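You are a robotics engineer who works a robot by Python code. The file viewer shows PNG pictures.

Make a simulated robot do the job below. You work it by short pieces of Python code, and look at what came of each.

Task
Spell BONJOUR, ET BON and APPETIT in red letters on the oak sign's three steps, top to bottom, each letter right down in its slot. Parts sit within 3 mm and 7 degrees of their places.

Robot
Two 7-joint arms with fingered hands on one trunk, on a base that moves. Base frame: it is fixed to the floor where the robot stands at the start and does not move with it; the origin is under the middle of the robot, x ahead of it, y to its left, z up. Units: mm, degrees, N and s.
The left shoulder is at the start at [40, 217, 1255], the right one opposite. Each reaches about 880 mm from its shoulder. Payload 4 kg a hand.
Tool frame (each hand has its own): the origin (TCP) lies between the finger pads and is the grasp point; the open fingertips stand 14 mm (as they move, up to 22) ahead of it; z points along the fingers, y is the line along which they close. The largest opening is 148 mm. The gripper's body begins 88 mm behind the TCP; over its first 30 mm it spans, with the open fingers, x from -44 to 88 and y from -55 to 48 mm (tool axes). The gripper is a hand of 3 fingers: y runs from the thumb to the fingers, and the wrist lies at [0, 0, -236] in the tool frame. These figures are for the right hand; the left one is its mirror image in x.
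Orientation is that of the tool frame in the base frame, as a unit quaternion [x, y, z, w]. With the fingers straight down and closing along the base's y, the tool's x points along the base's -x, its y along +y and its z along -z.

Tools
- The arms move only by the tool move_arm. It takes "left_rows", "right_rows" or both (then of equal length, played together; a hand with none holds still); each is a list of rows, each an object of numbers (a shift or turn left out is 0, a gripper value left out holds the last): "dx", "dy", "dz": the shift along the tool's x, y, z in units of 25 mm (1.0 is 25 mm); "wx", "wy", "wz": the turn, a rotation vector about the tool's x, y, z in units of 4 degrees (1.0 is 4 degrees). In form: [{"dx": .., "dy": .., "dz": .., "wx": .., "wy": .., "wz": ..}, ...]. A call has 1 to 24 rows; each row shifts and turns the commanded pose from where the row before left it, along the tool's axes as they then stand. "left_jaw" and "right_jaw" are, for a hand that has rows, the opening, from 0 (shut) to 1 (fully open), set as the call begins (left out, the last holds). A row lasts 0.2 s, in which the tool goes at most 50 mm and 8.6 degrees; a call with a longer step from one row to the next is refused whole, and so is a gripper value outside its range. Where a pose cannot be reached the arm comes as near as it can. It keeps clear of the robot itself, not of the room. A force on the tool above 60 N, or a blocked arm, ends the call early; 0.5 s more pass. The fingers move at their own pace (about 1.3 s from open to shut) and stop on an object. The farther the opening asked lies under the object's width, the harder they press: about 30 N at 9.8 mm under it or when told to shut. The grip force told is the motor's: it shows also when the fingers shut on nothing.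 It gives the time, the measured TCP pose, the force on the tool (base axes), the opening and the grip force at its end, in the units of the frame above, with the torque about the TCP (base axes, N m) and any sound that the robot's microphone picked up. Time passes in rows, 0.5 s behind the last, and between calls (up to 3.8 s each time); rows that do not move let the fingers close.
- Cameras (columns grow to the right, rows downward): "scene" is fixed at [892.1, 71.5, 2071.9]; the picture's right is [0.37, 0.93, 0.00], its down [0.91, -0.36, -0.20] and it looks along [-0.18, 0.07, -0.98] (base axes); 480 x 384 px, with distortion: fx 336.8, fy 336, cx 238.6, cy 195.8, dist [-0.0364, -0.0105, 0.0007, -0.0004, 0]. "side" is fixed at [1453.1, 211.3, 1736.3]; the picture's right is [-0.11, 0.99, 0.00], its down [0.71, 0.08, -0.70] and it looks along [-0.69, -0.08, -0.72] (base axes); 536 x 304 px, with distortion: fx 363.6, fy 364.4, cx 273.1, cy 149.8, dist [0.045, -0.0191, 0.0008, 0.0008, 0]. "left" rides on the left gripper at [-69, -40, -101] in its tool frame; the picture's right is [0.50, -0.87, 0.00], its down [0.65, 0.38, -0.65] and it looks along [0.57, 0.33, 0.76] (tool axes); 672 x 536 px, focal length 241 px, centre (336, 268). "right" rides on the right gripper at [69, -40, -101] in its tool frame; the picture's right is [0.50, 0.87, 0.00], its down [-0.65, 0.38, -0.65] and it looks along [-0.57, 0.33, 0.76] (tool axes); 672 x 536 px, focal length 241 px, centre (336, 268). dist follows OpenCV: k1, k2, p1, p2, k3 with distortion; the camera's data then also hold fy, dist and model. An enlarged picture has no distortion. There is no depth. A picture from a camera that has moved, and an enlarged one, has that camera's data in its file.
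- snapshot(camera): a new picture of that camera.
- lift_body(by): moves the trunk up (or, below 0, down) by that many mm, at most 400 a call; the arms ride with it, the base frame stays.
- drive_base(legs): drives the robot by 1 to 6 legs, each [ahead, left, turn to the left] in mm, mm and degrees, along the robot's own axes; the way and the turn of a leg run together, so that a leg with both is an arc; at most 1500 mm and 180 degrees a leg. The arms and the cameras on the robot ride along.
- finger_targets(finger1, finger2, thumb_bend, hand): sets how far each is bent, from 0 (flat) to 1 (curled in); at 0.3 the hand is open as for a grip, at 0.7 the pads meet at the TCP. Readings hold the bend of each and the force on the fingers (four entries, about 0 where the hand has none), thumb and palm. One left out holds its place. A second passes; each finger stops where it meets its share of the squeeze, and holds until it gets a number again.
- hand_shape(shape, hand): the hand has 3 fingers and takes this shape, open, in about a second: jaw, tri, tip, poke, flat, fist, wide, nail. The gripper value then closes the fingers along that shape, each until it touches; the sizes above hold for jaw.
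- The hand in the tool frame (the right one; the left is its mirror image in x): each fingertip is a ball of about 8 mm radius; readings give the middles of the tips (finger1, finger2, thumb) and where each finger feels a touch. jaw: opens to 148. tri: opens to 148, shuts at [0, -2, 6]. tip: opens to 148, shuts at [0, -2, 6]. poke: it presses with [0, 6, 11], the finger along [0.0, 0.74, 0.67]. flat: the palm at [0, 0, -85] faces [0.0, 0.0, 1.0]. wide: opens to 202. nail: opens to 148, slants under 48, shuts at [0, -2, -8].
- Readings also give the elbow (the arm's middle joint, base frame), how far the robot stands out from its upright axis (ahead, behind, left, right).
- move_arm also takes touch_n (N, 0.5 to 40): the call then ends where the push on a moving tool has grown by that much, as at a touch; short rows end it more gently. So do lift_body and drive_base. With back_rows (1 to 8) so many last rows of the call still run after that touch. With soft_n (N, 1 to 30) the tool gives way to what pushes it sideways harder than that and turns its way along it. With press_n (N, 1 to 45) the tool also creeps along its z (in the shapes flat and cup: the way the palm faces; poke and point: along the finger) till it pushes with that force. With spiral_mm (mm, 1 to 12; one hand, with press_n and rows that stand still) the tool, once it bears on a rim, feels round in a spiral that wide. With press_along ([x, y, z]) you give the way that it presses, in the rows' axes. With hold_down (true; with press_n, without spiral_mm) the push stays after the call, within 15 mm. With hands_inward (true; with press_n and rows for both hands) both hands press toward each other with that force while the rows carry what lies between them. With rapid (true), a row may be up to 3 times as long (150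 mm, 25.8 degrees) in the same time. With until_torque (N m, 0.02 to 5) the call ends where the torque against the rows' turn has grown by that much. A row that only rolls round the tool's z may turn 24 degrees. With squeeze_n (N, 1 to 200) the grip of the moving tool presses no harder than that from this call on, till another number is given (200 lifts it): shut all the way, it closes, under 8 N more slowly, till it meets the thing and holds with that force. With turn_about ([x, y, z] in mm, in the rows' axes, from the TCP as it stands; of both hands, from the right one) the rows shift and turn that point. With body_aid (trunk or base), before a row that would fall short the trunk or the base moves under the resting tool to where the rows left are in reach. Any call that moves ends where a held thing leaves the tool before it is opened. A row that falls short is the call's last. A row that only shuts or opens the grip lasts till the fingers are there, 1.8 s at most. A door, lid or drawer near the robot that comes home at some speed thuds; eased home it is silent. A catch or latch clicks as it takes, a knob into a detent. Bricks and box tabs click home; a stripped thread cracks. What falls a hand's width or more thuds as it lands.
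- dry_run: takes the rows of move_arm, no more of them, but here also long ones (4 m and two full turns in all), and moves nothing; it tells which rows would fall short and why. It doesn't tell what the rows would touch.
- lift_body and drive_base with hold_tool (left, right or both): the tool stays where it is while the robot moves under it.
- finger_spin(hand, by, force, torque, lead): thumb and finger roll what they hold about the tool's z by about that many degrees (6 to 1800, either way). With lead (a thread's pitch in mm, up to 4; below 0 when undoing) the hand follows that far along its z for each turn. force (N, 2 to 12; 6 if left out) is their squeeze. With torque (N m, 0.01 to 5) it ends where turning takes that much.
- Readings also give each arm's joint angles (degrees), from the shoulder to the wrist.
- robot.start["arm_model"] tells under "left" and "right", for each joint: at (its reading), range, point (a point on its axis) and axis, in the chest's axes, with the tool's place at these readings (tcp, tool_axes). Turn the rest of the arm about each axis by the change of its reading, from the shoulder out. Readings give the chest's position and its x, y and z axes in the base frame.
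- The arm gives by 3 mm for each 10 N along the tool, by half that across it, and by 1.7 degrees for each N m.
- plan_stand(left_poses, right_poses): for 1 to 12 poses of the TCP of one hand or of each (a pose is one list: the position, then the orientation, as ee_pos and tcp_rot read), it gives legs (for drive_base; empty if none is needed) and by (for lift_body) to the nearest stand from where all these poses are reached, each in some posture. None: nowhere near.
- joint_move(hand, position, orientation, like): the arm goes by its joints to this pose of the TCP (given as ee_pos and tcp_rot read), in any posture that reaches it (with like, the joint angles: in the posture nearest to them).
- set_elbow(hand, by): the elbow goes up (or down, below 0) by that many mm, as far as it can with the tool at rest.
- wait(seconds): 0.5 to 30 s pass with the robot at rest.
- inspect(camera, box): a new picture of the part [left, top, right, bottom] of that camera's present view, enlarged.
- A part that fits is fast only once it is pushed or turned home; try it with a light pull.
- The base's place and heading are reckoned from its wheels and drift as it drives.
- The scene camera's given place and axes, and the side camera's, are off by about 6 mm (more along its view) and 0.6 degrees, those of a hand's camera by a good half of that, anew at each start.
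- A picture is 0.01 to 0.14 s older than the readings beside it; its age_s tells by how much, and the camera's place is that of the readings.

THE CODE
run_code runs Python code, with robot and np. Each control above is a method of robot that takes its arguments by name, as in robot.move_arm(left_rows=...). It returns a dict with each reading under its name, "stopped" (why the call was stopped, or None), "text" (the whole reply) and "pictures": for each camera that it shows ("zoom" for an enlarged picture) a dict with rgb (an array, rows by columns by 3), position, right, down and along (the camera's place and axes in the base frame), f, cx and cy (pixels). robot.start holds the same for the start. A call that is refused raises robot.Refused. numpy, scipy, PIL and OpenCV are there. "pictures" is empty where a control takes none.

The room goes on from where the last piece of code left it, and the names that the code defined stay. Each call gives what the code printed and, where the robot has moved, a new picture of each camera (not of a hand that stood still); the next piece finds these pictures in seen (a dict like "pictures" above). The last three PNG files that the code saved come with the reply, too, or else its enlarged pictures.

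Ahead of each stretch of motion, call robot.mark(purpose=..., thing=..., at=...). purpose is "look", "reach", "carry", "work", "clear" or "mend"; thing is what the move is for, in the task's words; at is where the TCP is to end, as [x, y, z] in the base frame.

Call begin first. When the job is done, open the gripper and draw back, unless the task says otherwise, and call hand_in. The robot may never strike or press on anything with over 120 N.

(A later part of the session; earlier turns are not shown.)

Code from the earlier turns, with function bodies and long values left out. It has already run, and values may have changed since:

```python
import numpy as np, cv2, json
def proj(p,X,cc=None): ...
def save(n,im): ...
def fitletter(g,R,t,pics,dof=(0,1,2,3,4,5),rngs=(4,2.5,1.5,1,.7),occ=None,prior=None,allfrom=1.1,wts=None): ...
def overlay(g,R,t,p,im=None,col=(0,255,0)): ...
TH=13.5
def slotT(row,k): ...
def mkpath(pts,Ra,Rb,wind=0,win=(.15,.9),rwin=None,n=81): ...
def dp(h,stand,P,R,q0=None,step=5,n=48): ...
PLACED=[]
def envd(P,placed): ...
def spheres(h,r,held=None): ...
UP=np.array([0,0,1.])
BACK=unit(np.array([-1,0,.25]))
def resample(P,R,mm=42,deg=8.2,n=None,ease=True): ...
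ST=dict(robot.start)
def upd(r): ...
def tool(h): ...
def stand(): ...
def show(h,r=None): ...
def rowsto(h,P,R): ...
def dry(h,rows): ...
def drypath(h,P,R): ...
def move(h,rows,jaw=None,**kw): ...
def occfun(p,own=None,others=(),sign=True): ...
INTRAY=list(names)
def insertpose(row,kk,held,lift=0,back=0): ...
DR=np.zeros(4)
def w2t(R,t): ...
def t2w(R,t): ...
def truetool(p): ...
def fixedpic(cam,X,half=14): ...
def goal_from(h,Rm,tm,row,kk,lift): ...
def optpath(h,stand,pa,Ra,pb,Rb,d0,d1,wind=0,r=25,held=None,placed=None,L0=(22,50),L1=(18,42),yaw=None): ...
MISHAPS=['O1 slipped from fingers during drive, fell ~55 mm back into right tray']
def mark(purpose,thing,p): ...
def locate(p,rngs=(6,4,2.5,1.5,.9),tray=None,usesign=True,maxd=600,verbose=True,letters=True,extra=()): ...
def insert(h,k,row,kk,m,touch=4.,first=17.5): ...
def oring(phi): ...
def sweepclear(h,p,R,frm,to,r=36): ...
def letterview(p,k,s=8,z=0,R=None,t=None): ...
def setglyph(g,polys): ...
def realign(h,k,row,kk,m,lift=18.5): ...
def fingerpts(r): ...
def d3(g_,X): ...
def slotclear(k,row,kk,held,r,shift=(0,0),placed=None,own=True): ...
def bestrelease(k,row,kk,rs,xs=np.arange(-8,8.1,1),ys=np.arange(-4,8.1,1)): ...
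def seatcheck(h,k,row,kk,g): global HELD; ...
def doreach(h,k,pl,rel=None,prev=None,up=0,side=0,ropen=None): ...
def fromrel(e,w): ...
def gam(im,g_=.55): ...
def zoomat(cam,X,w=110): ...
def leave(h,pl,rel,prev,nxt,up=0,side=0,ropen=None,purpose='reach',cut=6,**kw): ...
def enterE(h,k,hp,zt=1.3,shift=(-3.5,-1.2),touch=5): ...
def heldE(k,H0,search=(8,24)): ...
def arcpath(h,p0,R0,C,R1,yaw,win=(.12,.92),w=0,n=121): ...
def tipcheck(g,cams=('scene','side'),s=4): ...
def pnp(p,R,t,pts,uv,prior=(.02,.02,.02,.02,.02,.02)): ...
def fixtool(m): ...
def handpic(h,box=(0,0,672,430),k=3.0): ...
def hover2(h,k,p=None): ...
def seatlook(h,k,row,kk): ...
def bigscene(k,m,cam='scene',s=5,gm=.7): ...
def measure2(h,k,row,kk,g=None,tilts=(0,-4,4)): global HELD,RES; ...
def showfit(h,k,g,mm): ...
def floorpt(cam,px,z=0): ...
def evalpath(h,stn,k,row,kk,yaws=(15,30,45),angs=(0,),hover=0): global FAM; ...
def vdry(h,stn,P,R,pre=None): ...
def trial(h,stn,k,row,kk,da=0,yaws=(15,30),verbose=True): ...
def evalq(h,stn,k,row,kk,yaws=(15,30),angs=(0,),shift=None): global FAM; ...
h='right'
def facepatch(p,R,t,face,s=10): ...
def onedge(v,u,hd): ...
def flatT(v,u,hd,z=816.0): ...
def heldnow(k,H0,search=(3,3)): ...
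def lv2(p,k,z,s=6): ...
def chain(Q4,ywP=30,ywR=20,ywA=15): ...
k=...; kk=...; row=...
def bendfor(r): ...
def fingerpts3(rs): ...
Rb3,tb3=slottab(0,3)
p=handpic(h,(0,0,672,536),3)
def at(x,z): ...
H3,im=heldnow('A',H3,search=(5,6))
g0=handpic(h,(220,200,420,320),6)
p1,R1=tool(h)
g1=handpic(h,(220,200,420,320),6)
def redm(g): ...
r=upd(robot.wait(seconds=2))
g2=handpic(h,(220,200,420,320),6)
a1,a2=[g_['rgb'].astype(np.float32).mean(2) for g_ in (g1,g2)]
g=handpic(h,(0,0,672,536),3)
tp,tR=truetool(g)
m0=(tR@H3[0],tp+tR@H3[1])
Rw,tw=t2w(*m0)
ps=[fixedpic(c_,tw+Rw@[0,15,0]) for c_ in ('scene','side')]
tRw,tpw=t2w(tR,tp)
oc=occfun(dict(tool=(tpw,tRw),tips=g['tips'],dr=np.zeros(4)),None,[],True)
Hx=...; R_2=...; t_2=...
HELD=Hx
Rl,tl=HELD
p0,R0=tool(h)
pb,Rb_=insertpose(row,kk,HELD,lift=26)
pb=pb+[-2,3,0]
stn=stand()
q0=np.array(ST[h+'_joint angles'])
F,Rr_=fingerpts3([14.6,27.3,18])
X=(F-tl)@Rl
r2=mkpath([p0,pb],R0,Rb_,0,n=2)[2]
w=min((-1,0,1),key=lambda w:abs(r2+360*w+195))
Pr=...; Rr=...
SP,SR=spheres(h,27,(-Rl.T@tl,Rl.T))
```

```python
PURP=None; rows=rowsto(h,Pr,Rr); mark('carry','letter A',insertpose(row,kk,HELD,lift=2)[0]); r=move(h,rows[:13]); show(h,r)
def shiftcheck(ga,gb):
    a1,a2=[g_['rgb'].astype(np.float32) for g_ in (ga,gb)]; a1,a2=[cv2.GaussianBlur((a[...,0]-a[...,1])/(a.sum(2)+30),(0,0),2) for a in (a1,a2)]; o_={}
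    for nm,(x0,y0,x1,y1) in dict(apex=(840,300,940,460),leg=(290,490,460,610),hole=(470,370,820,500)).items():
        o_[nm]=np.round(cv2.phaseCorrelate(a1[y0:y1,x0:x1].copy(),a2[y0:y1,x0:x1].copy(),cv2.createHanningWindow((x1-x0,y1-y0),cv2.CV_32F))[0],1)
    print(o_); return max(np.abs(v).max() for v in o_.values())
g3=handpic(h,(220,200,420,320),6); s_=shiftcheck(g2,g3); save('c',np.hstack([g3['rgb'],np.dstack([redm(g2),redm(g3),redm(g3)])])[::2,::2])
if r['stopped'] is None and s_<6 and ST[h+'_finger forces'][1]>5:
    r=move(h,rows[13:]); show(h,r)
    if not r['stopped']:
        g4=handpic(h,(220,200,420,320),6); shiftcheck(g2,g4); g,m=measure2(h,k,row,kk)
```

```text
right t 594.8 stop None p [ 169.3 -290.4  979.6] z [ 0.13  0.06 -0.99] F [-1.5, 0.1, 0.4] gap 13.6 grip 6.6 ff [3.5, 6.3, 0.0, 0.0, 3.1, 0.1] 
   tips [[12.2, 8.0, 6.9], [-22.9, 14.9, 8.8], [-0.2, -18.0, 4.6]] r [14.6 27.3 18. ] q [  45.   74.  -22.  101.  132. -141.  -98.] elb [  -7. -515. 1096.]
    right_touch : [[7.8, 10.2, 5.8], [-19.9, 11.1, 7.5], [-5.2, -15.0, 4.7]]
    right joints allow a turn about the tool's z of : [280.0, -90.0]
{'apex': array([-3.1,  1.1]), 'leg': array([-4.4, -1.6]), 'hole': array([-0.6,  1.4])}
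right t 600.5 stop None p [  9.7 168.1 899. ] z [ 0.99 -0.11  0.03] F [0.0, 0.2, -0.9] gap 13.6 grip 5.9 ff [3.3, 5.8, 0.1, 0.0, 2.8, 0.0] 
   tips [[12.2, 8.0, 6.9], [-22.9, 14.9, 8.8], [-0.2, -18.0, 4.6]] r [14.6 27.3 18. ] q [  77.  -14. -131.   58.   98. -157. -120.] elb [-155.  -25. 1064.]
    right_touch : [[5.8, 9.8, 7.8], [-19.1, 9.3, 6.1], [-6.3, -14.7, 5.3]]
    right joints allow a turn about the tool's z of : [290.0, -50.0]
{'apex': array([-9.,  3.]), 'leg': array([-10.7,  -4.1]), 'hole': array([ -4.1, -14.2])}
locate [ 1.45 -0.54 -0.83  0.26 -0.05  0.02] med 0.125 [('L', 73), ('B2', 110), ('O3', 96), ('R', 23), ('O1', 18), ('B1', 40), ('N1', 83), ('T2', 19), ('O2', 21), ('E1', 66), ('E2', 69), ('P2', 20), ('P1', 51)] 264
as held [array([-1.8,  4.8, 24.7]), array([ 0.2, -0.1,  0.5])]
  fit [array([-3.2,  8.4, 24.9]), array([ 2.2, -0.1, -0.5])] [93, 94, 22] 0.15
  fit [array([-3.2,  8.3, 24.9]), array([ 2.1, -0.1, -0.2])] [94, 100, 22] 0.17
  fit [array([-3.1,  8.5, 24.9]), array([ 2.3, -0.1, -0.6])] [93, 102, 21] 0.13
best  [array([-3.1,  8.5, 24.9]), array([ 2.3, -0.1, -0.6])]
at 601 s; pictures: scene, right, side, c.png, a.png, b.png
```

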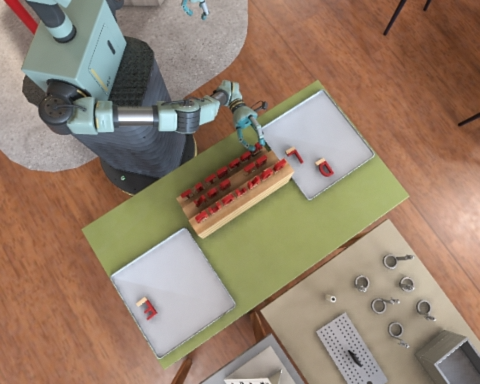

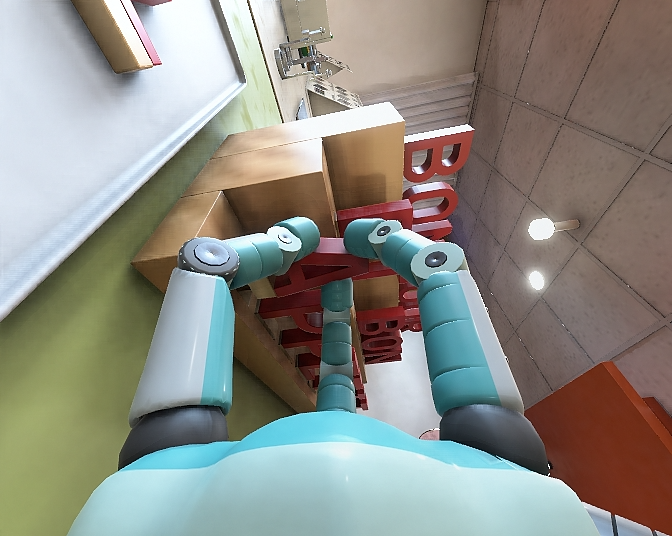

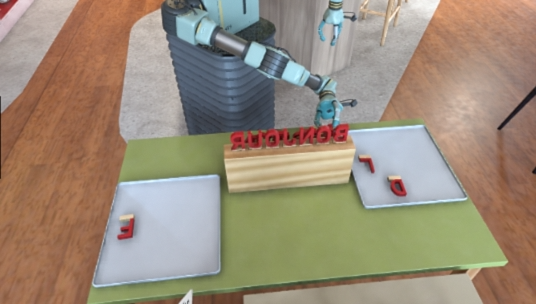

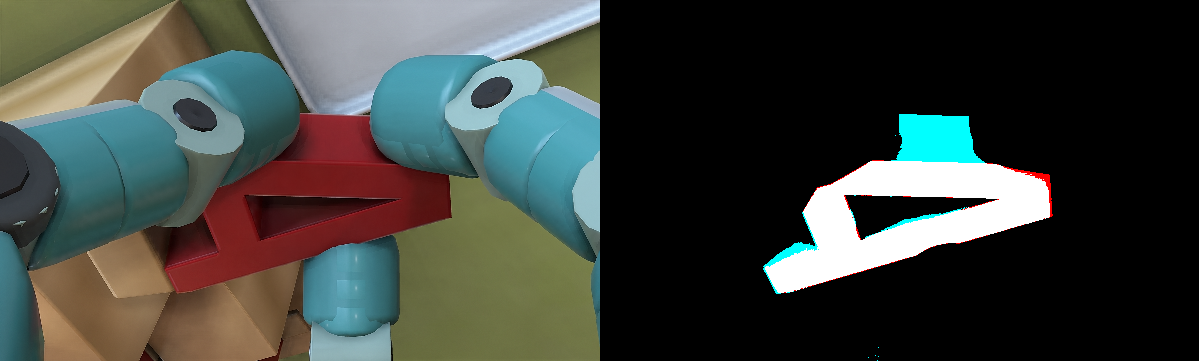

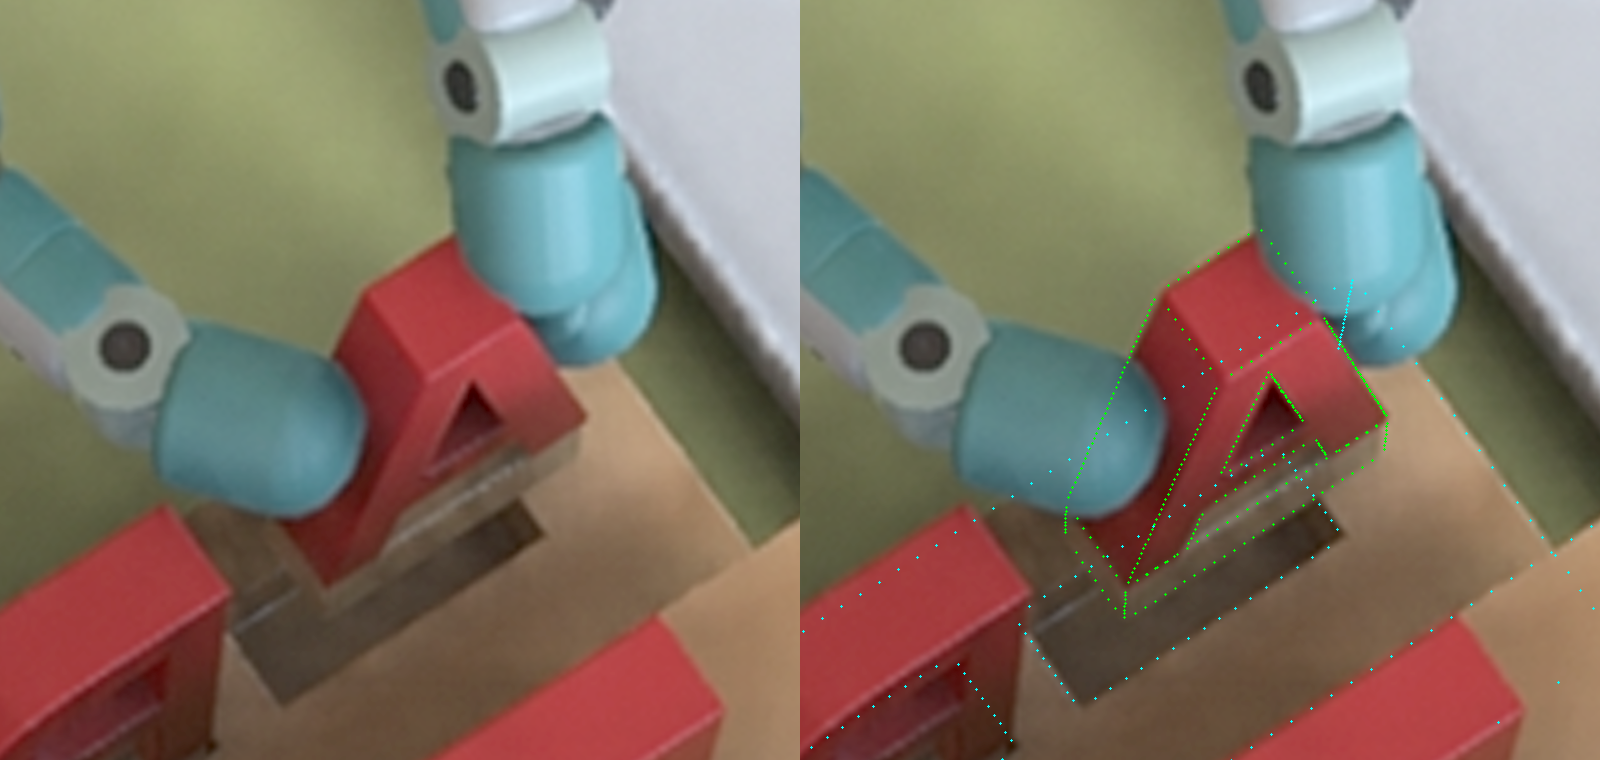

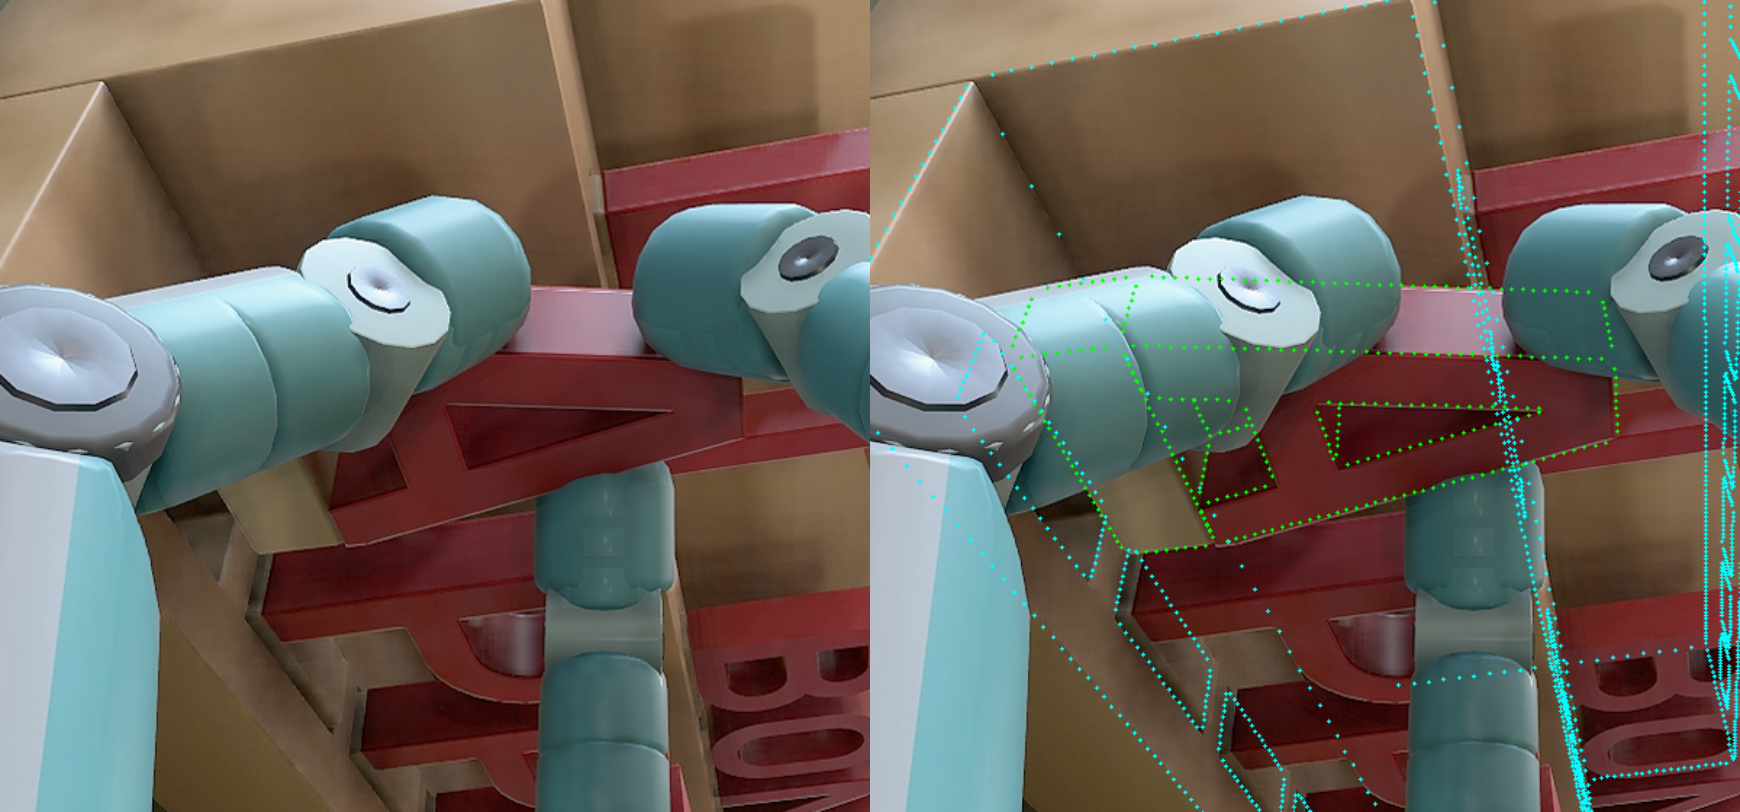

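```python
pg,Rg=goal_from(h,*m,row,kk,0); dd=dry(h,rowsto(h,np.array([pg+[0,0,17],pg+[0,0,8],pg+[0,0,-1],pg+[-15,2,2],pg+[-35,2,4]]),[Rg]*5)); print(dd)
if dd is None or dd.startswith('row 5') or dd.startswith('row 4'):
    r=insert(h,k,row,kk,m,touch=2.8,first=18.5); g,m2=seatlook(h,k,row,kk)
```

```text
None
right t 603.0 stop stopped in row 10 (right hand): the force on the tool changed by as much as was asked; the commanded pose now lies on the row's line, as far along as the tool got p [ 13.8 162.9 886.8] z [ 0.99 -0.1   0.04] F [-0.9, 1.4, 1.3] gap 13.4 grip 6.2 ff [3.3, 6.5, 0.0, 0.0, 3.5, 0.0] 
   tips [[11.1, 8.5, 6.1], [-23.4, 17.3, 7.9], [0.0, -16.8, 3.5]] r [14.  29.1 16.8] q [  76.  -13. -131.   58.   96. -156. -123.] elb [-149.  -30. 1053.]
    right_touch : [[5.7, 10.6, 7.3], [-20.3, 11.9, 7.7], [-5.0, -15.0, 5.3]]
    right joints allow a turn about the tool's z of : [300.0, -50.0]
    stopped in row 10 (right hand) : the force on the tool changed by as much as was asked; the commanded pose now lies on the row's line, as far along as the tool got
left to seat [ 1.1  1.1 11. ]
locate [ 0.81  0.26 -0.21  0.3   0.08  0.07] med 0.118 [('B2', 109), ('O3', 78), ('R', 24), ('B1', 34), ('N1', 51), ('T2', 16), ('E1', 69), ('E2', 71), ('P2', 31), ('P1', 31)] 244
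seat [ 2.2 -2.2 14.4] [-0.7 -0.3  0.2] [101, 60, 0] 0.13 tcp in letter [-11.   41.7   1.1]
at 603 s; pictures: scene, right, side, a.png, b.png
```

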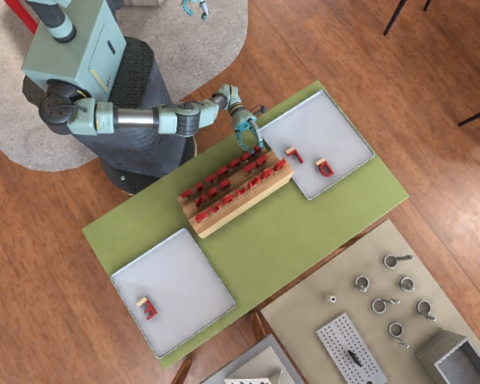

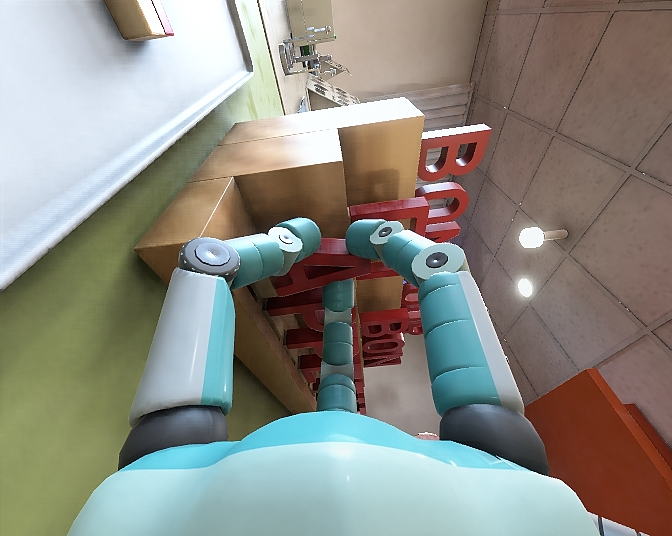

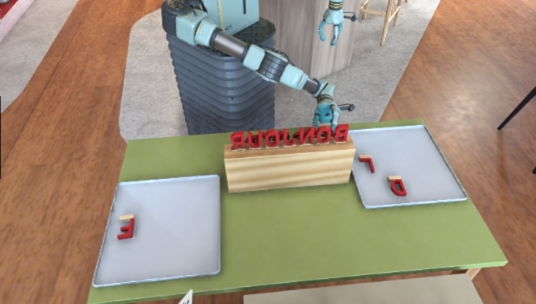

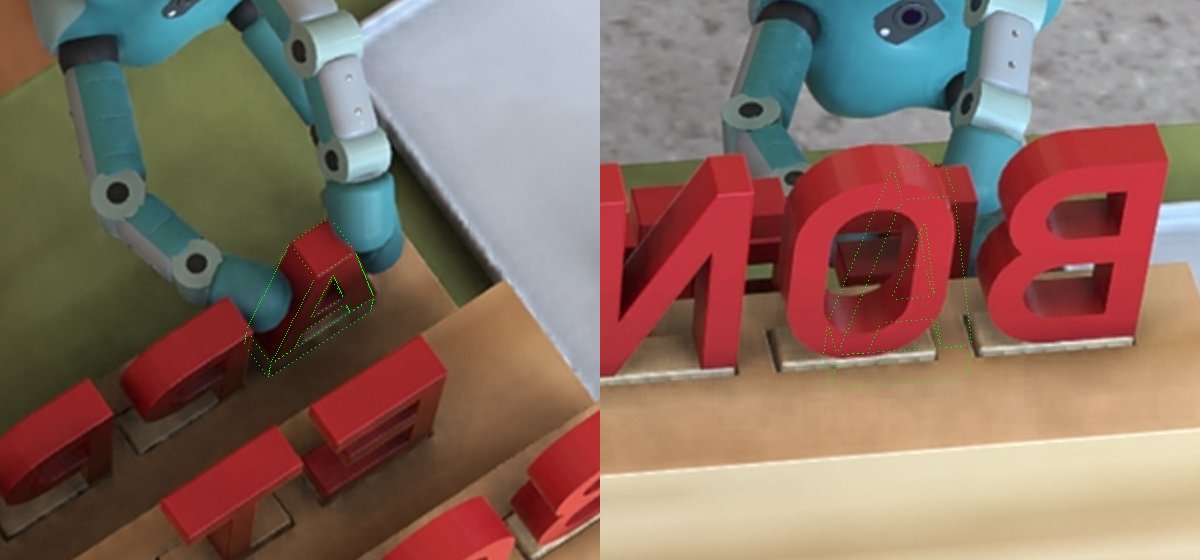

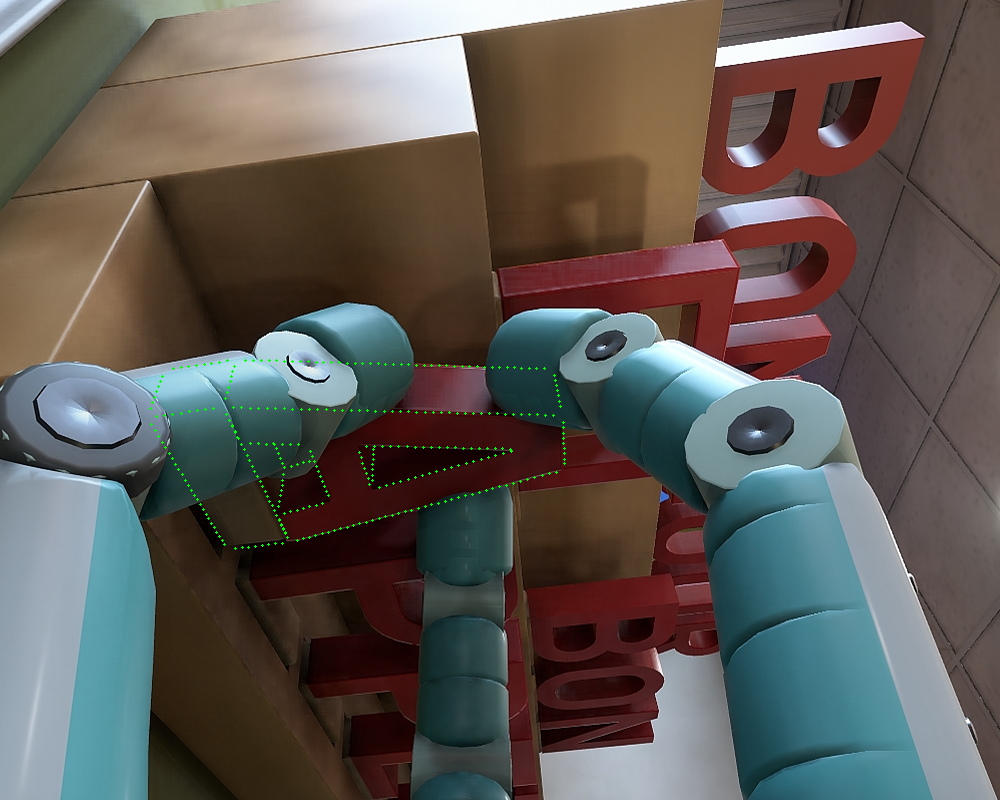

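```python
MISHAPS.append("the A's foot touched the slot rim lightly once")
g,m=measure2(h,k,row,kk,g=g)
```

```text
as held [array([ 2.2, -2.2, 14.4]), array([-0.7, -0.3,  0.2])]
  fit [array([ 2.2, -1.1, 14.5]), array([ 0.3, -0.4,  0.6])] [102, 72, 0] 0.2
  fit [array([ 1.9, -1.8, 14.5]), array([-0.4, -0.1, -0.8])] [98, 61, 0] 0.16
  fit [array([-0.4, -0.2, 14.8]), array([0.4, 1.7, 1.8])] [100, 53, 0] 0.16
best  [array([ 2.2, -1.1, 14.5]), array([ 0.3, -0.4,  0.6])]
at 603 s; pictures: a.png, b.png
```

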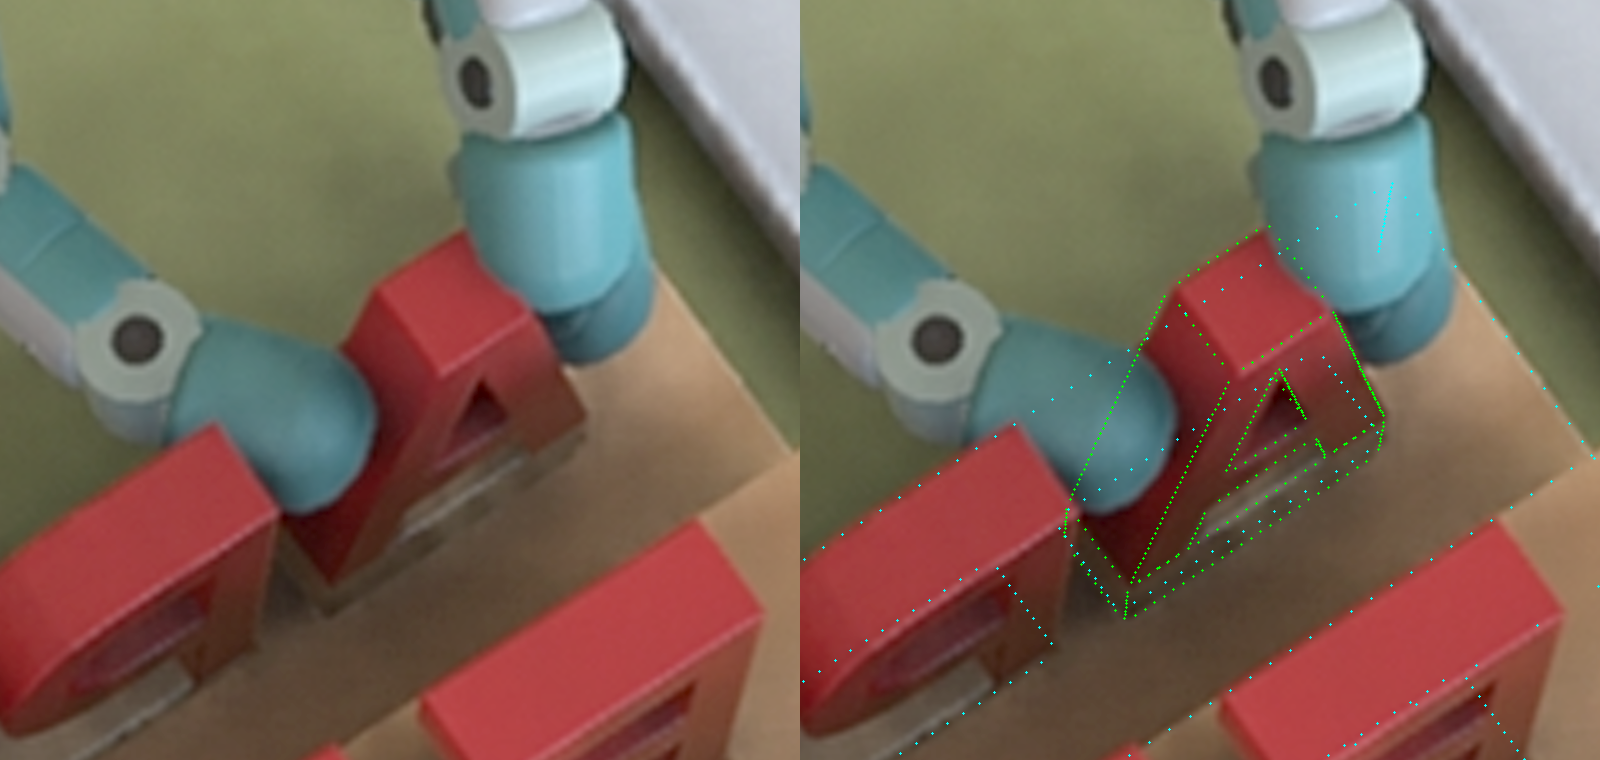

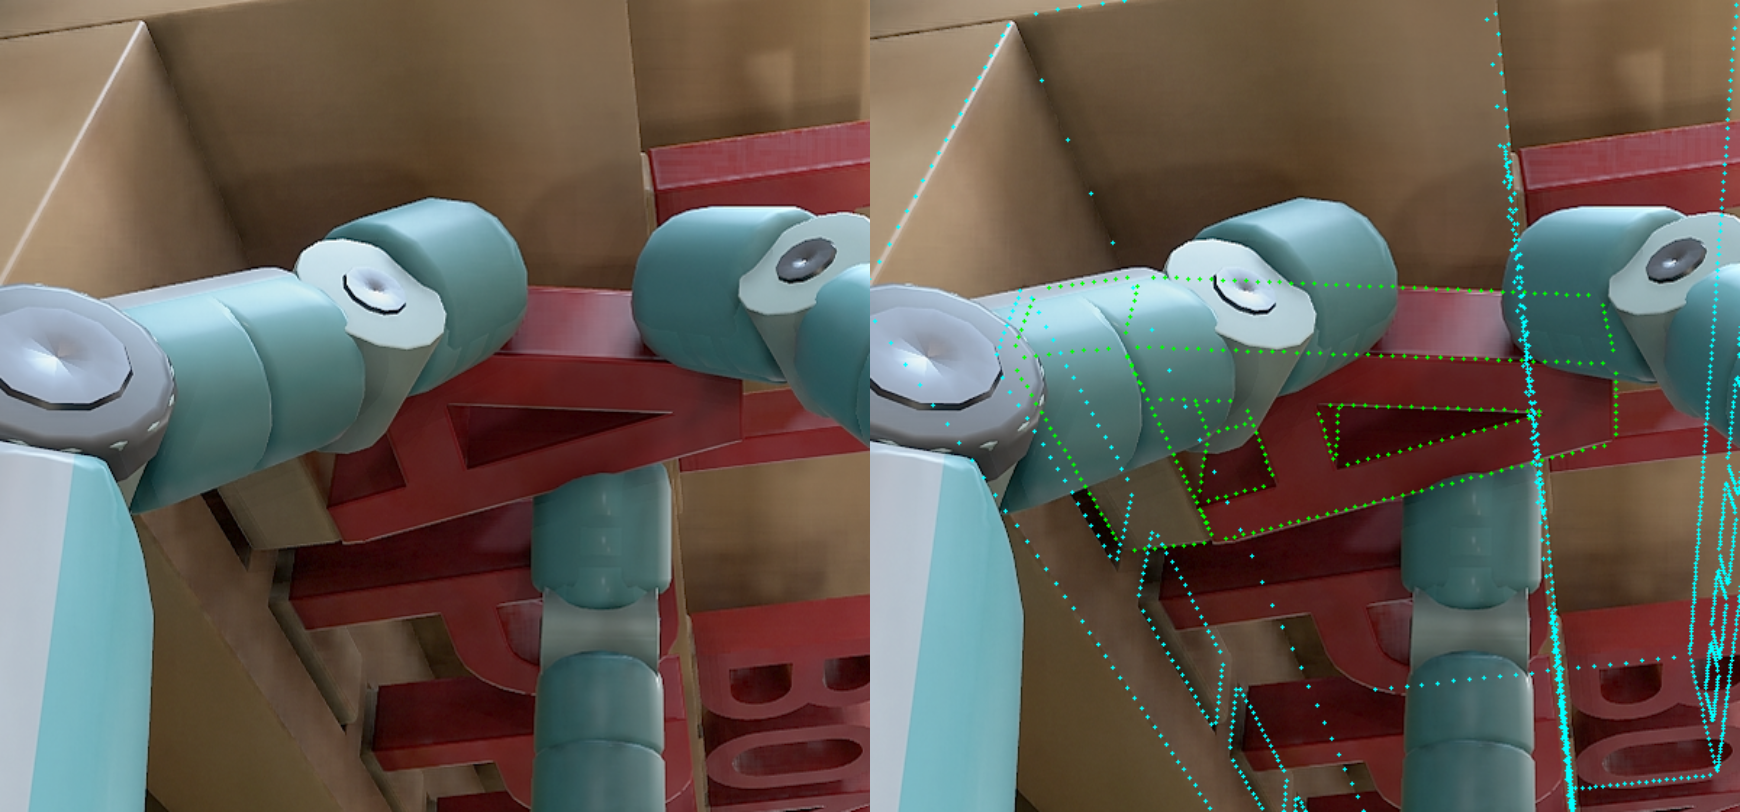

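```python
PURP='mend'; p0,R0=tool(h); mark('carry','letter A',p0+[-2.2,1.3,-12.4])
P=np.array([p0+[-1.1,-.5,1.6],p0+[-2.6,.6,2.],p0+[-2.8,.8,1.8]]); r=move(h,rowsto(h,P,[R0]*3)); show(h,r); print((tool(h)[0]-p0).round(1))
g,m=measure2(h,k,row,kk,tilts=(0,-2,2))
```

```text
right t 604.6 stop None p [ 10.2 160.8 889.6] z [ 0.99 -0.1   0.04] F [0.6, -0.2, -0.4] gap 13.6 grip 5.9 ff [3.3, 6.1, 0.1, 0.0, 2.9, 0.0] 
   tips [[11.1, 8.5, 6.1], [-24.3, 14.7, 8.4], [0.5, -18.2, 5.5]] r [14.  28.4 18.2] q [  77.  -13. -132.   59.   99. -158. -120.] elb [-150.  -27. 1056.]
    right_touch : [[6.7, 10.9, 7.9], [-19.9, 11.2, 7.9], [-5.7, -14.2, 4.6]]
    right joints allow a turn about the tool's z of : [290.0, -50.0]
[-3.6 -2.1  2.8]
locate [-0.54 -0.64  1.1   0.26  0.02  0.07] med 0.114 [('B2', 112), ('O3', 84), ('R', 29), ('B1', 34), ('N1', 60), ('T2', 16), ('E1', 90), ('E2', 80), ('P2', 49), ('P1', 29)] 273
as held [array([-1.5, -2.9, 17.8]), array([-0.7, -0.3,  0.2])]
  fit [array([-4.1, -0.9, 17.5]), array([0.3, 1.8, 0.6])] [90, 69, 3] 0.22
  fit [array([-1.8, -2.2, 17.2]), array([-0.1,  0. , -1.2])] [90, 70, 4] 0.17
  fit [array([-4.5, -1.5, 17.5]), array([-0. ,  2.2, -0.5])] [92, 68, 4] 0.25
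best  [array([-1.8, -2.2, 17.2]), array([-0.1,  0. , -1.2])]
at 605 s; pictures: scene, right, side, a.png, b.png
```

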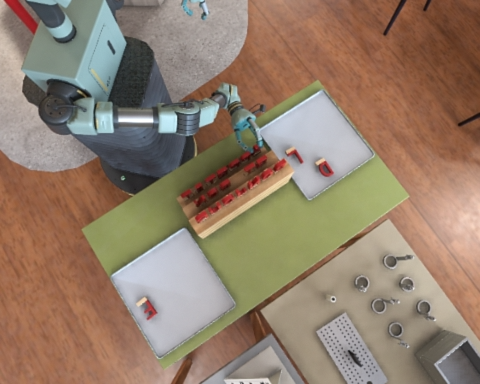

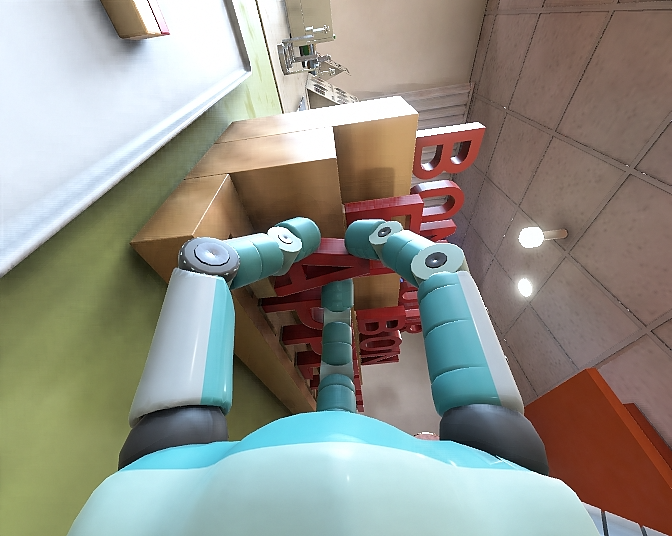

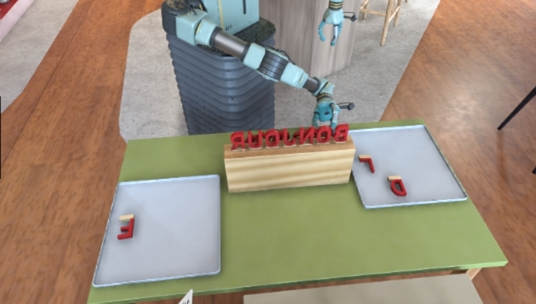

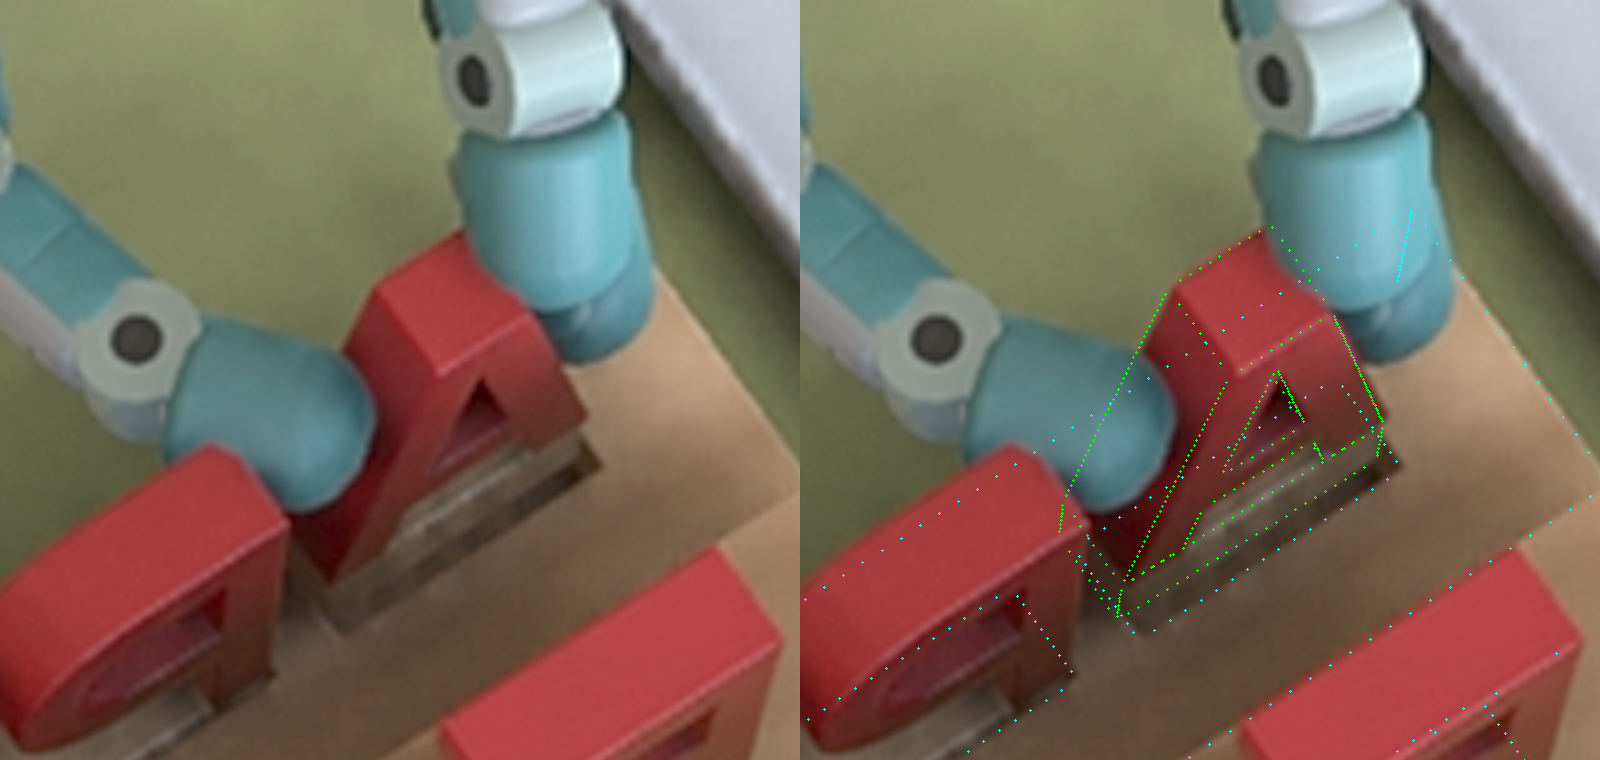

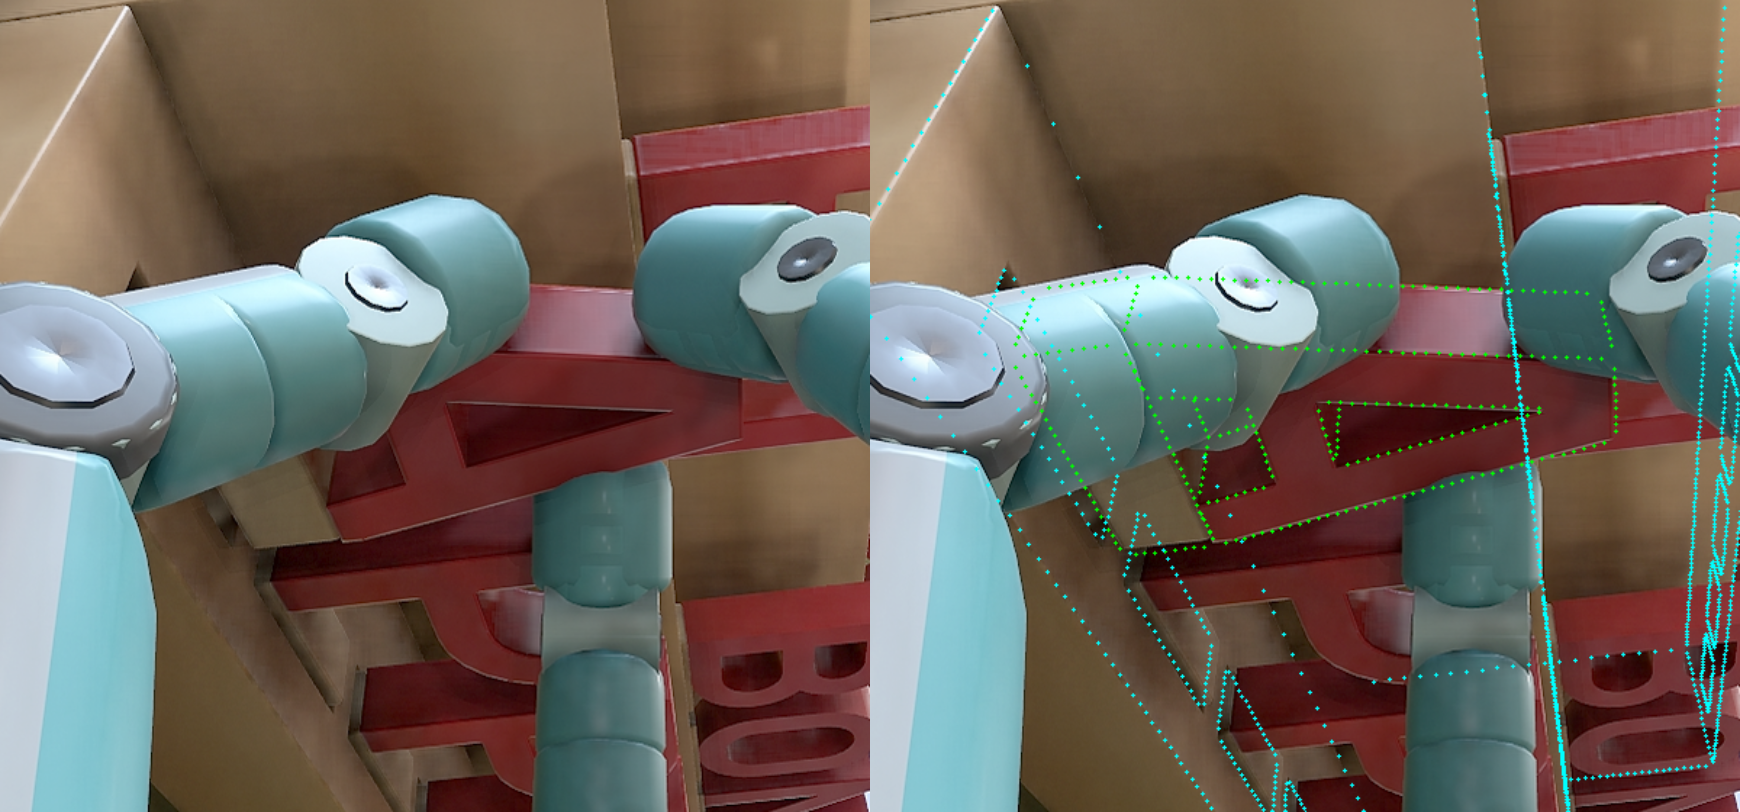

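```python
tpA,tRA=truetool(g); p0,R0=tool(h); e0=np.array([-1.7,-1.8,17.4])
P=np.array([p0+[1.2,1.3,-.4],p0+[1.7,1.8,-1.3],p0+[1.7,1.8,-1.8]]); r=move(h,rowsto(h,P,[R0]*3)); show(h,r)
g=handpic(h,(0,0,672,536),3); g['dr']=DR.copy(); locate(g,(4,3,2,1.2,.8)); tpB,tRB=truetool(g); ft=HELD[1]+HELD[0]@[0,-14,-6.75]
e1=e0+(tpB+tRB@ft)-(tpA+tRA@ft); print('foot now',e1.round(2))
fp=fixedpic('scene',t2w(np.eye(3),slotT(0,3)+[0,0,15])[1]); u_=proj(fp,t2w(np.eye(3),slotT(0,3))[1][None])[0].astype(int); im=fp['rgb'][u_[1]-130:u_[1]+100,u_[0]-140:u_[0]+140]; save('a',cv2.resize(im,None,fx=4,fy=4,interpolation=cv2.INTER_CUBIC)); save('b',g['rgb'][600:1050,550:1200])
```

```text
right t 605.5 stop None p [ 11.6 163.4 888.5] z [ 0.99 -0.1   0.03] F [0.3, -0.9, -0.5] gap 13.6 grip 6.0 ff [3.1, 6.0, 0.1, 0.0, 2.9, 0.0] 
   tips [[11.1, 8.5, 6.1], [-24.3, 14.7, 8.4], [0.5, -18.2, 5.5]] r [14.  28.4 18.2] q [  76.  -13. -131.   58.   96. -157. -122.] elb [-152.  -27. 1053.]
    right_touch : [[6.3, 11.1, 7.7], [-20.1, 10.7, 8.1], [-5.8, -14.8, 4.9]]
    right joints allow a turn about the tool's z of : [300.0, -50.0]
locate [-0.07 -1.55  0.96  0.2   0.    0.11] med 0.12 [('L', 41), ('B2', 110), ('O3', 81), ('R', 27), ('B1', 46), ('N1', 60), ('T2', 17), ('E1', 74), ('E2', 61), ('P2', 33), ('P1', 22)] 246
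foot now [ 0.56  0.04 16.13]
at 605 s; pictures: scene, side, a.png, b.png
```

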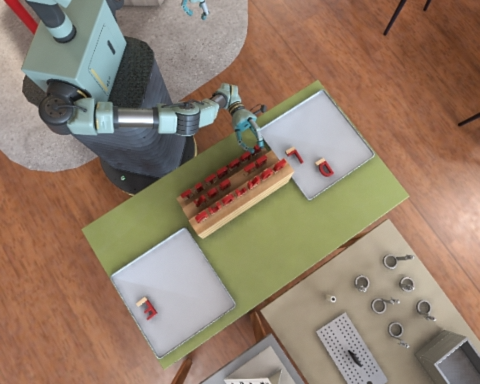

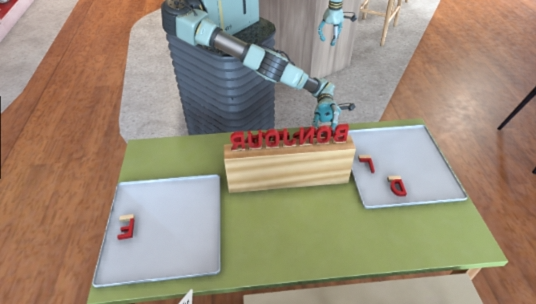

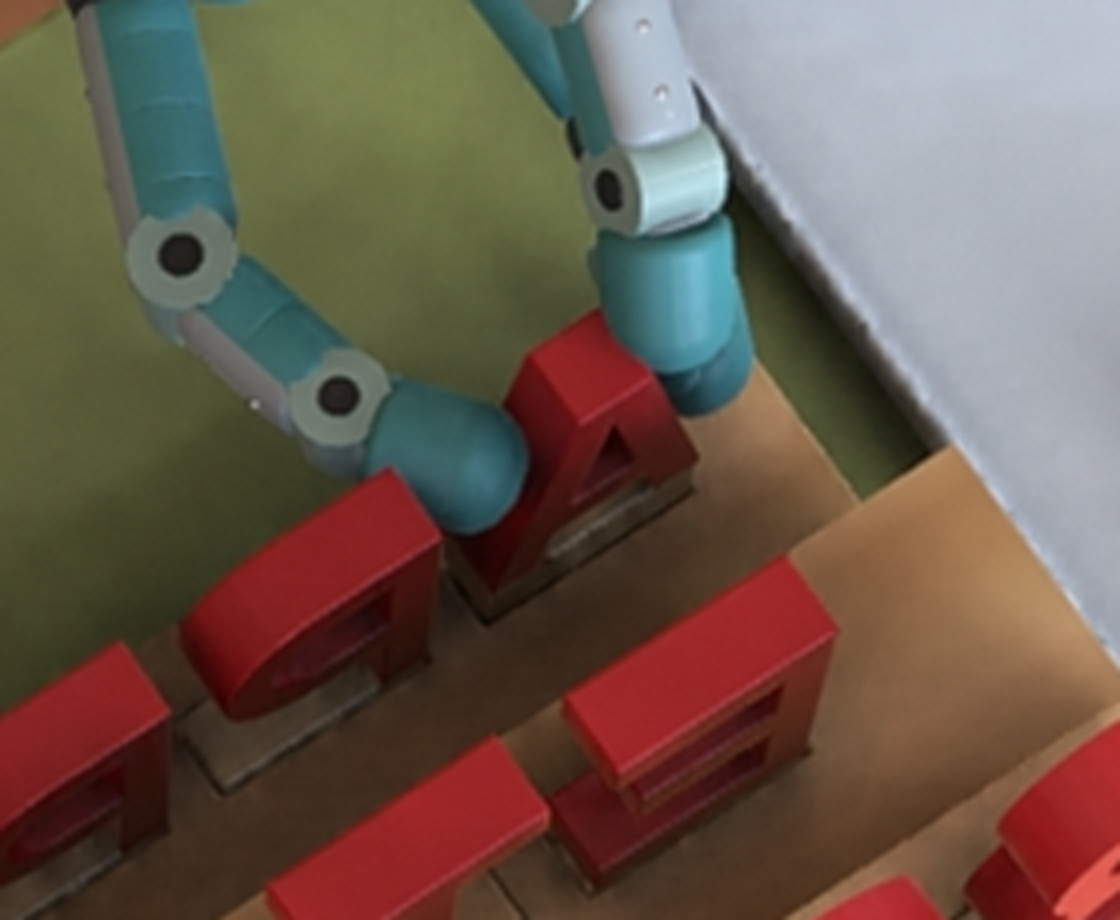

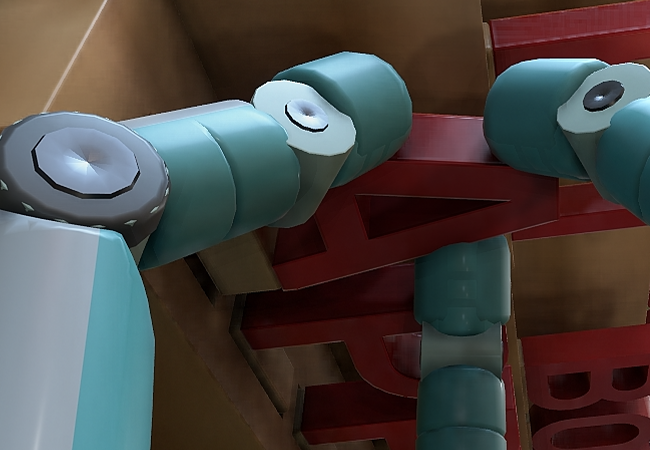

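```python
p0,R0=tool(h); P=np.array([p0+[-.6,.1,z-e1[2]] for z in (15.6,14.6,13.5,12,9.5,7,5,3.6,2.4,1.2,0,-1)]); mark('carry','letter A',p0+[-.6,0,2-e1[2]])
r=move(h,rowsto(h,P,[R0]*len(P)),touch_n=3); show(h,r); print((tool(h)[0]-p0).round(1)); g,m=seatlook(h,k,row,kk)
```

```text
right t 608.4 stop stopped in row 12 (right hand): the force on the tool changed by as much as was asked; the commanded pose now lies on the row's line, as far along as the tool got p [ 11.4 164.2 874.5] z [ 0.99 -0.1   0.03] F [-0.7, 0.6, 0.0] gap 13.9 grip 6.0 ff [3.0, 6.2, 0.1, 0.0, 3.5, 0.0] 
   tips [[11.1, 8.5, 6.1], [-22.8, 16.5, 8.2], [-0.1, -16.7, 5.6]] r [14.  28.1 16.7] q [  74.  -14. -130.   54.   91. -153. -126.] elb [-156.  -26. 1040.]
    right_touch : [[5.9, 11.0, 7.5], [-19.5, 12.2, 8.2], [-4.9, -14.5, 4.9]]
    right joints allow a turn about the tool's z of : [300.0, -40.0]
    stopped in row 12 (right hand) : the force on the tool changed by as much as was asked; the commanded pose now lies on the row's line, as far along as the tool got
[ -0.2   0.9 -14. ]
locate [ 0.12 -0.83 -0.97  0.24  0.04  0.01] med 0.109 [('B2', 108), ('N2', 22), ('O3', 69), ('R', 17), ('B1', 36), ('N1', 57), ('O2', 17), ('E1', 64), ('E2', 65), ('P2', 53), ('P1', 50)] 202
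seat [-0.1 -0.5  2.6] [-1.1 -0.  -0.1] [94, 29, 0] 0.08 tcp in letter [-10.7  41.7   1. ]
at 608 s; pictures: scene, right, side, a.png, b.png
```

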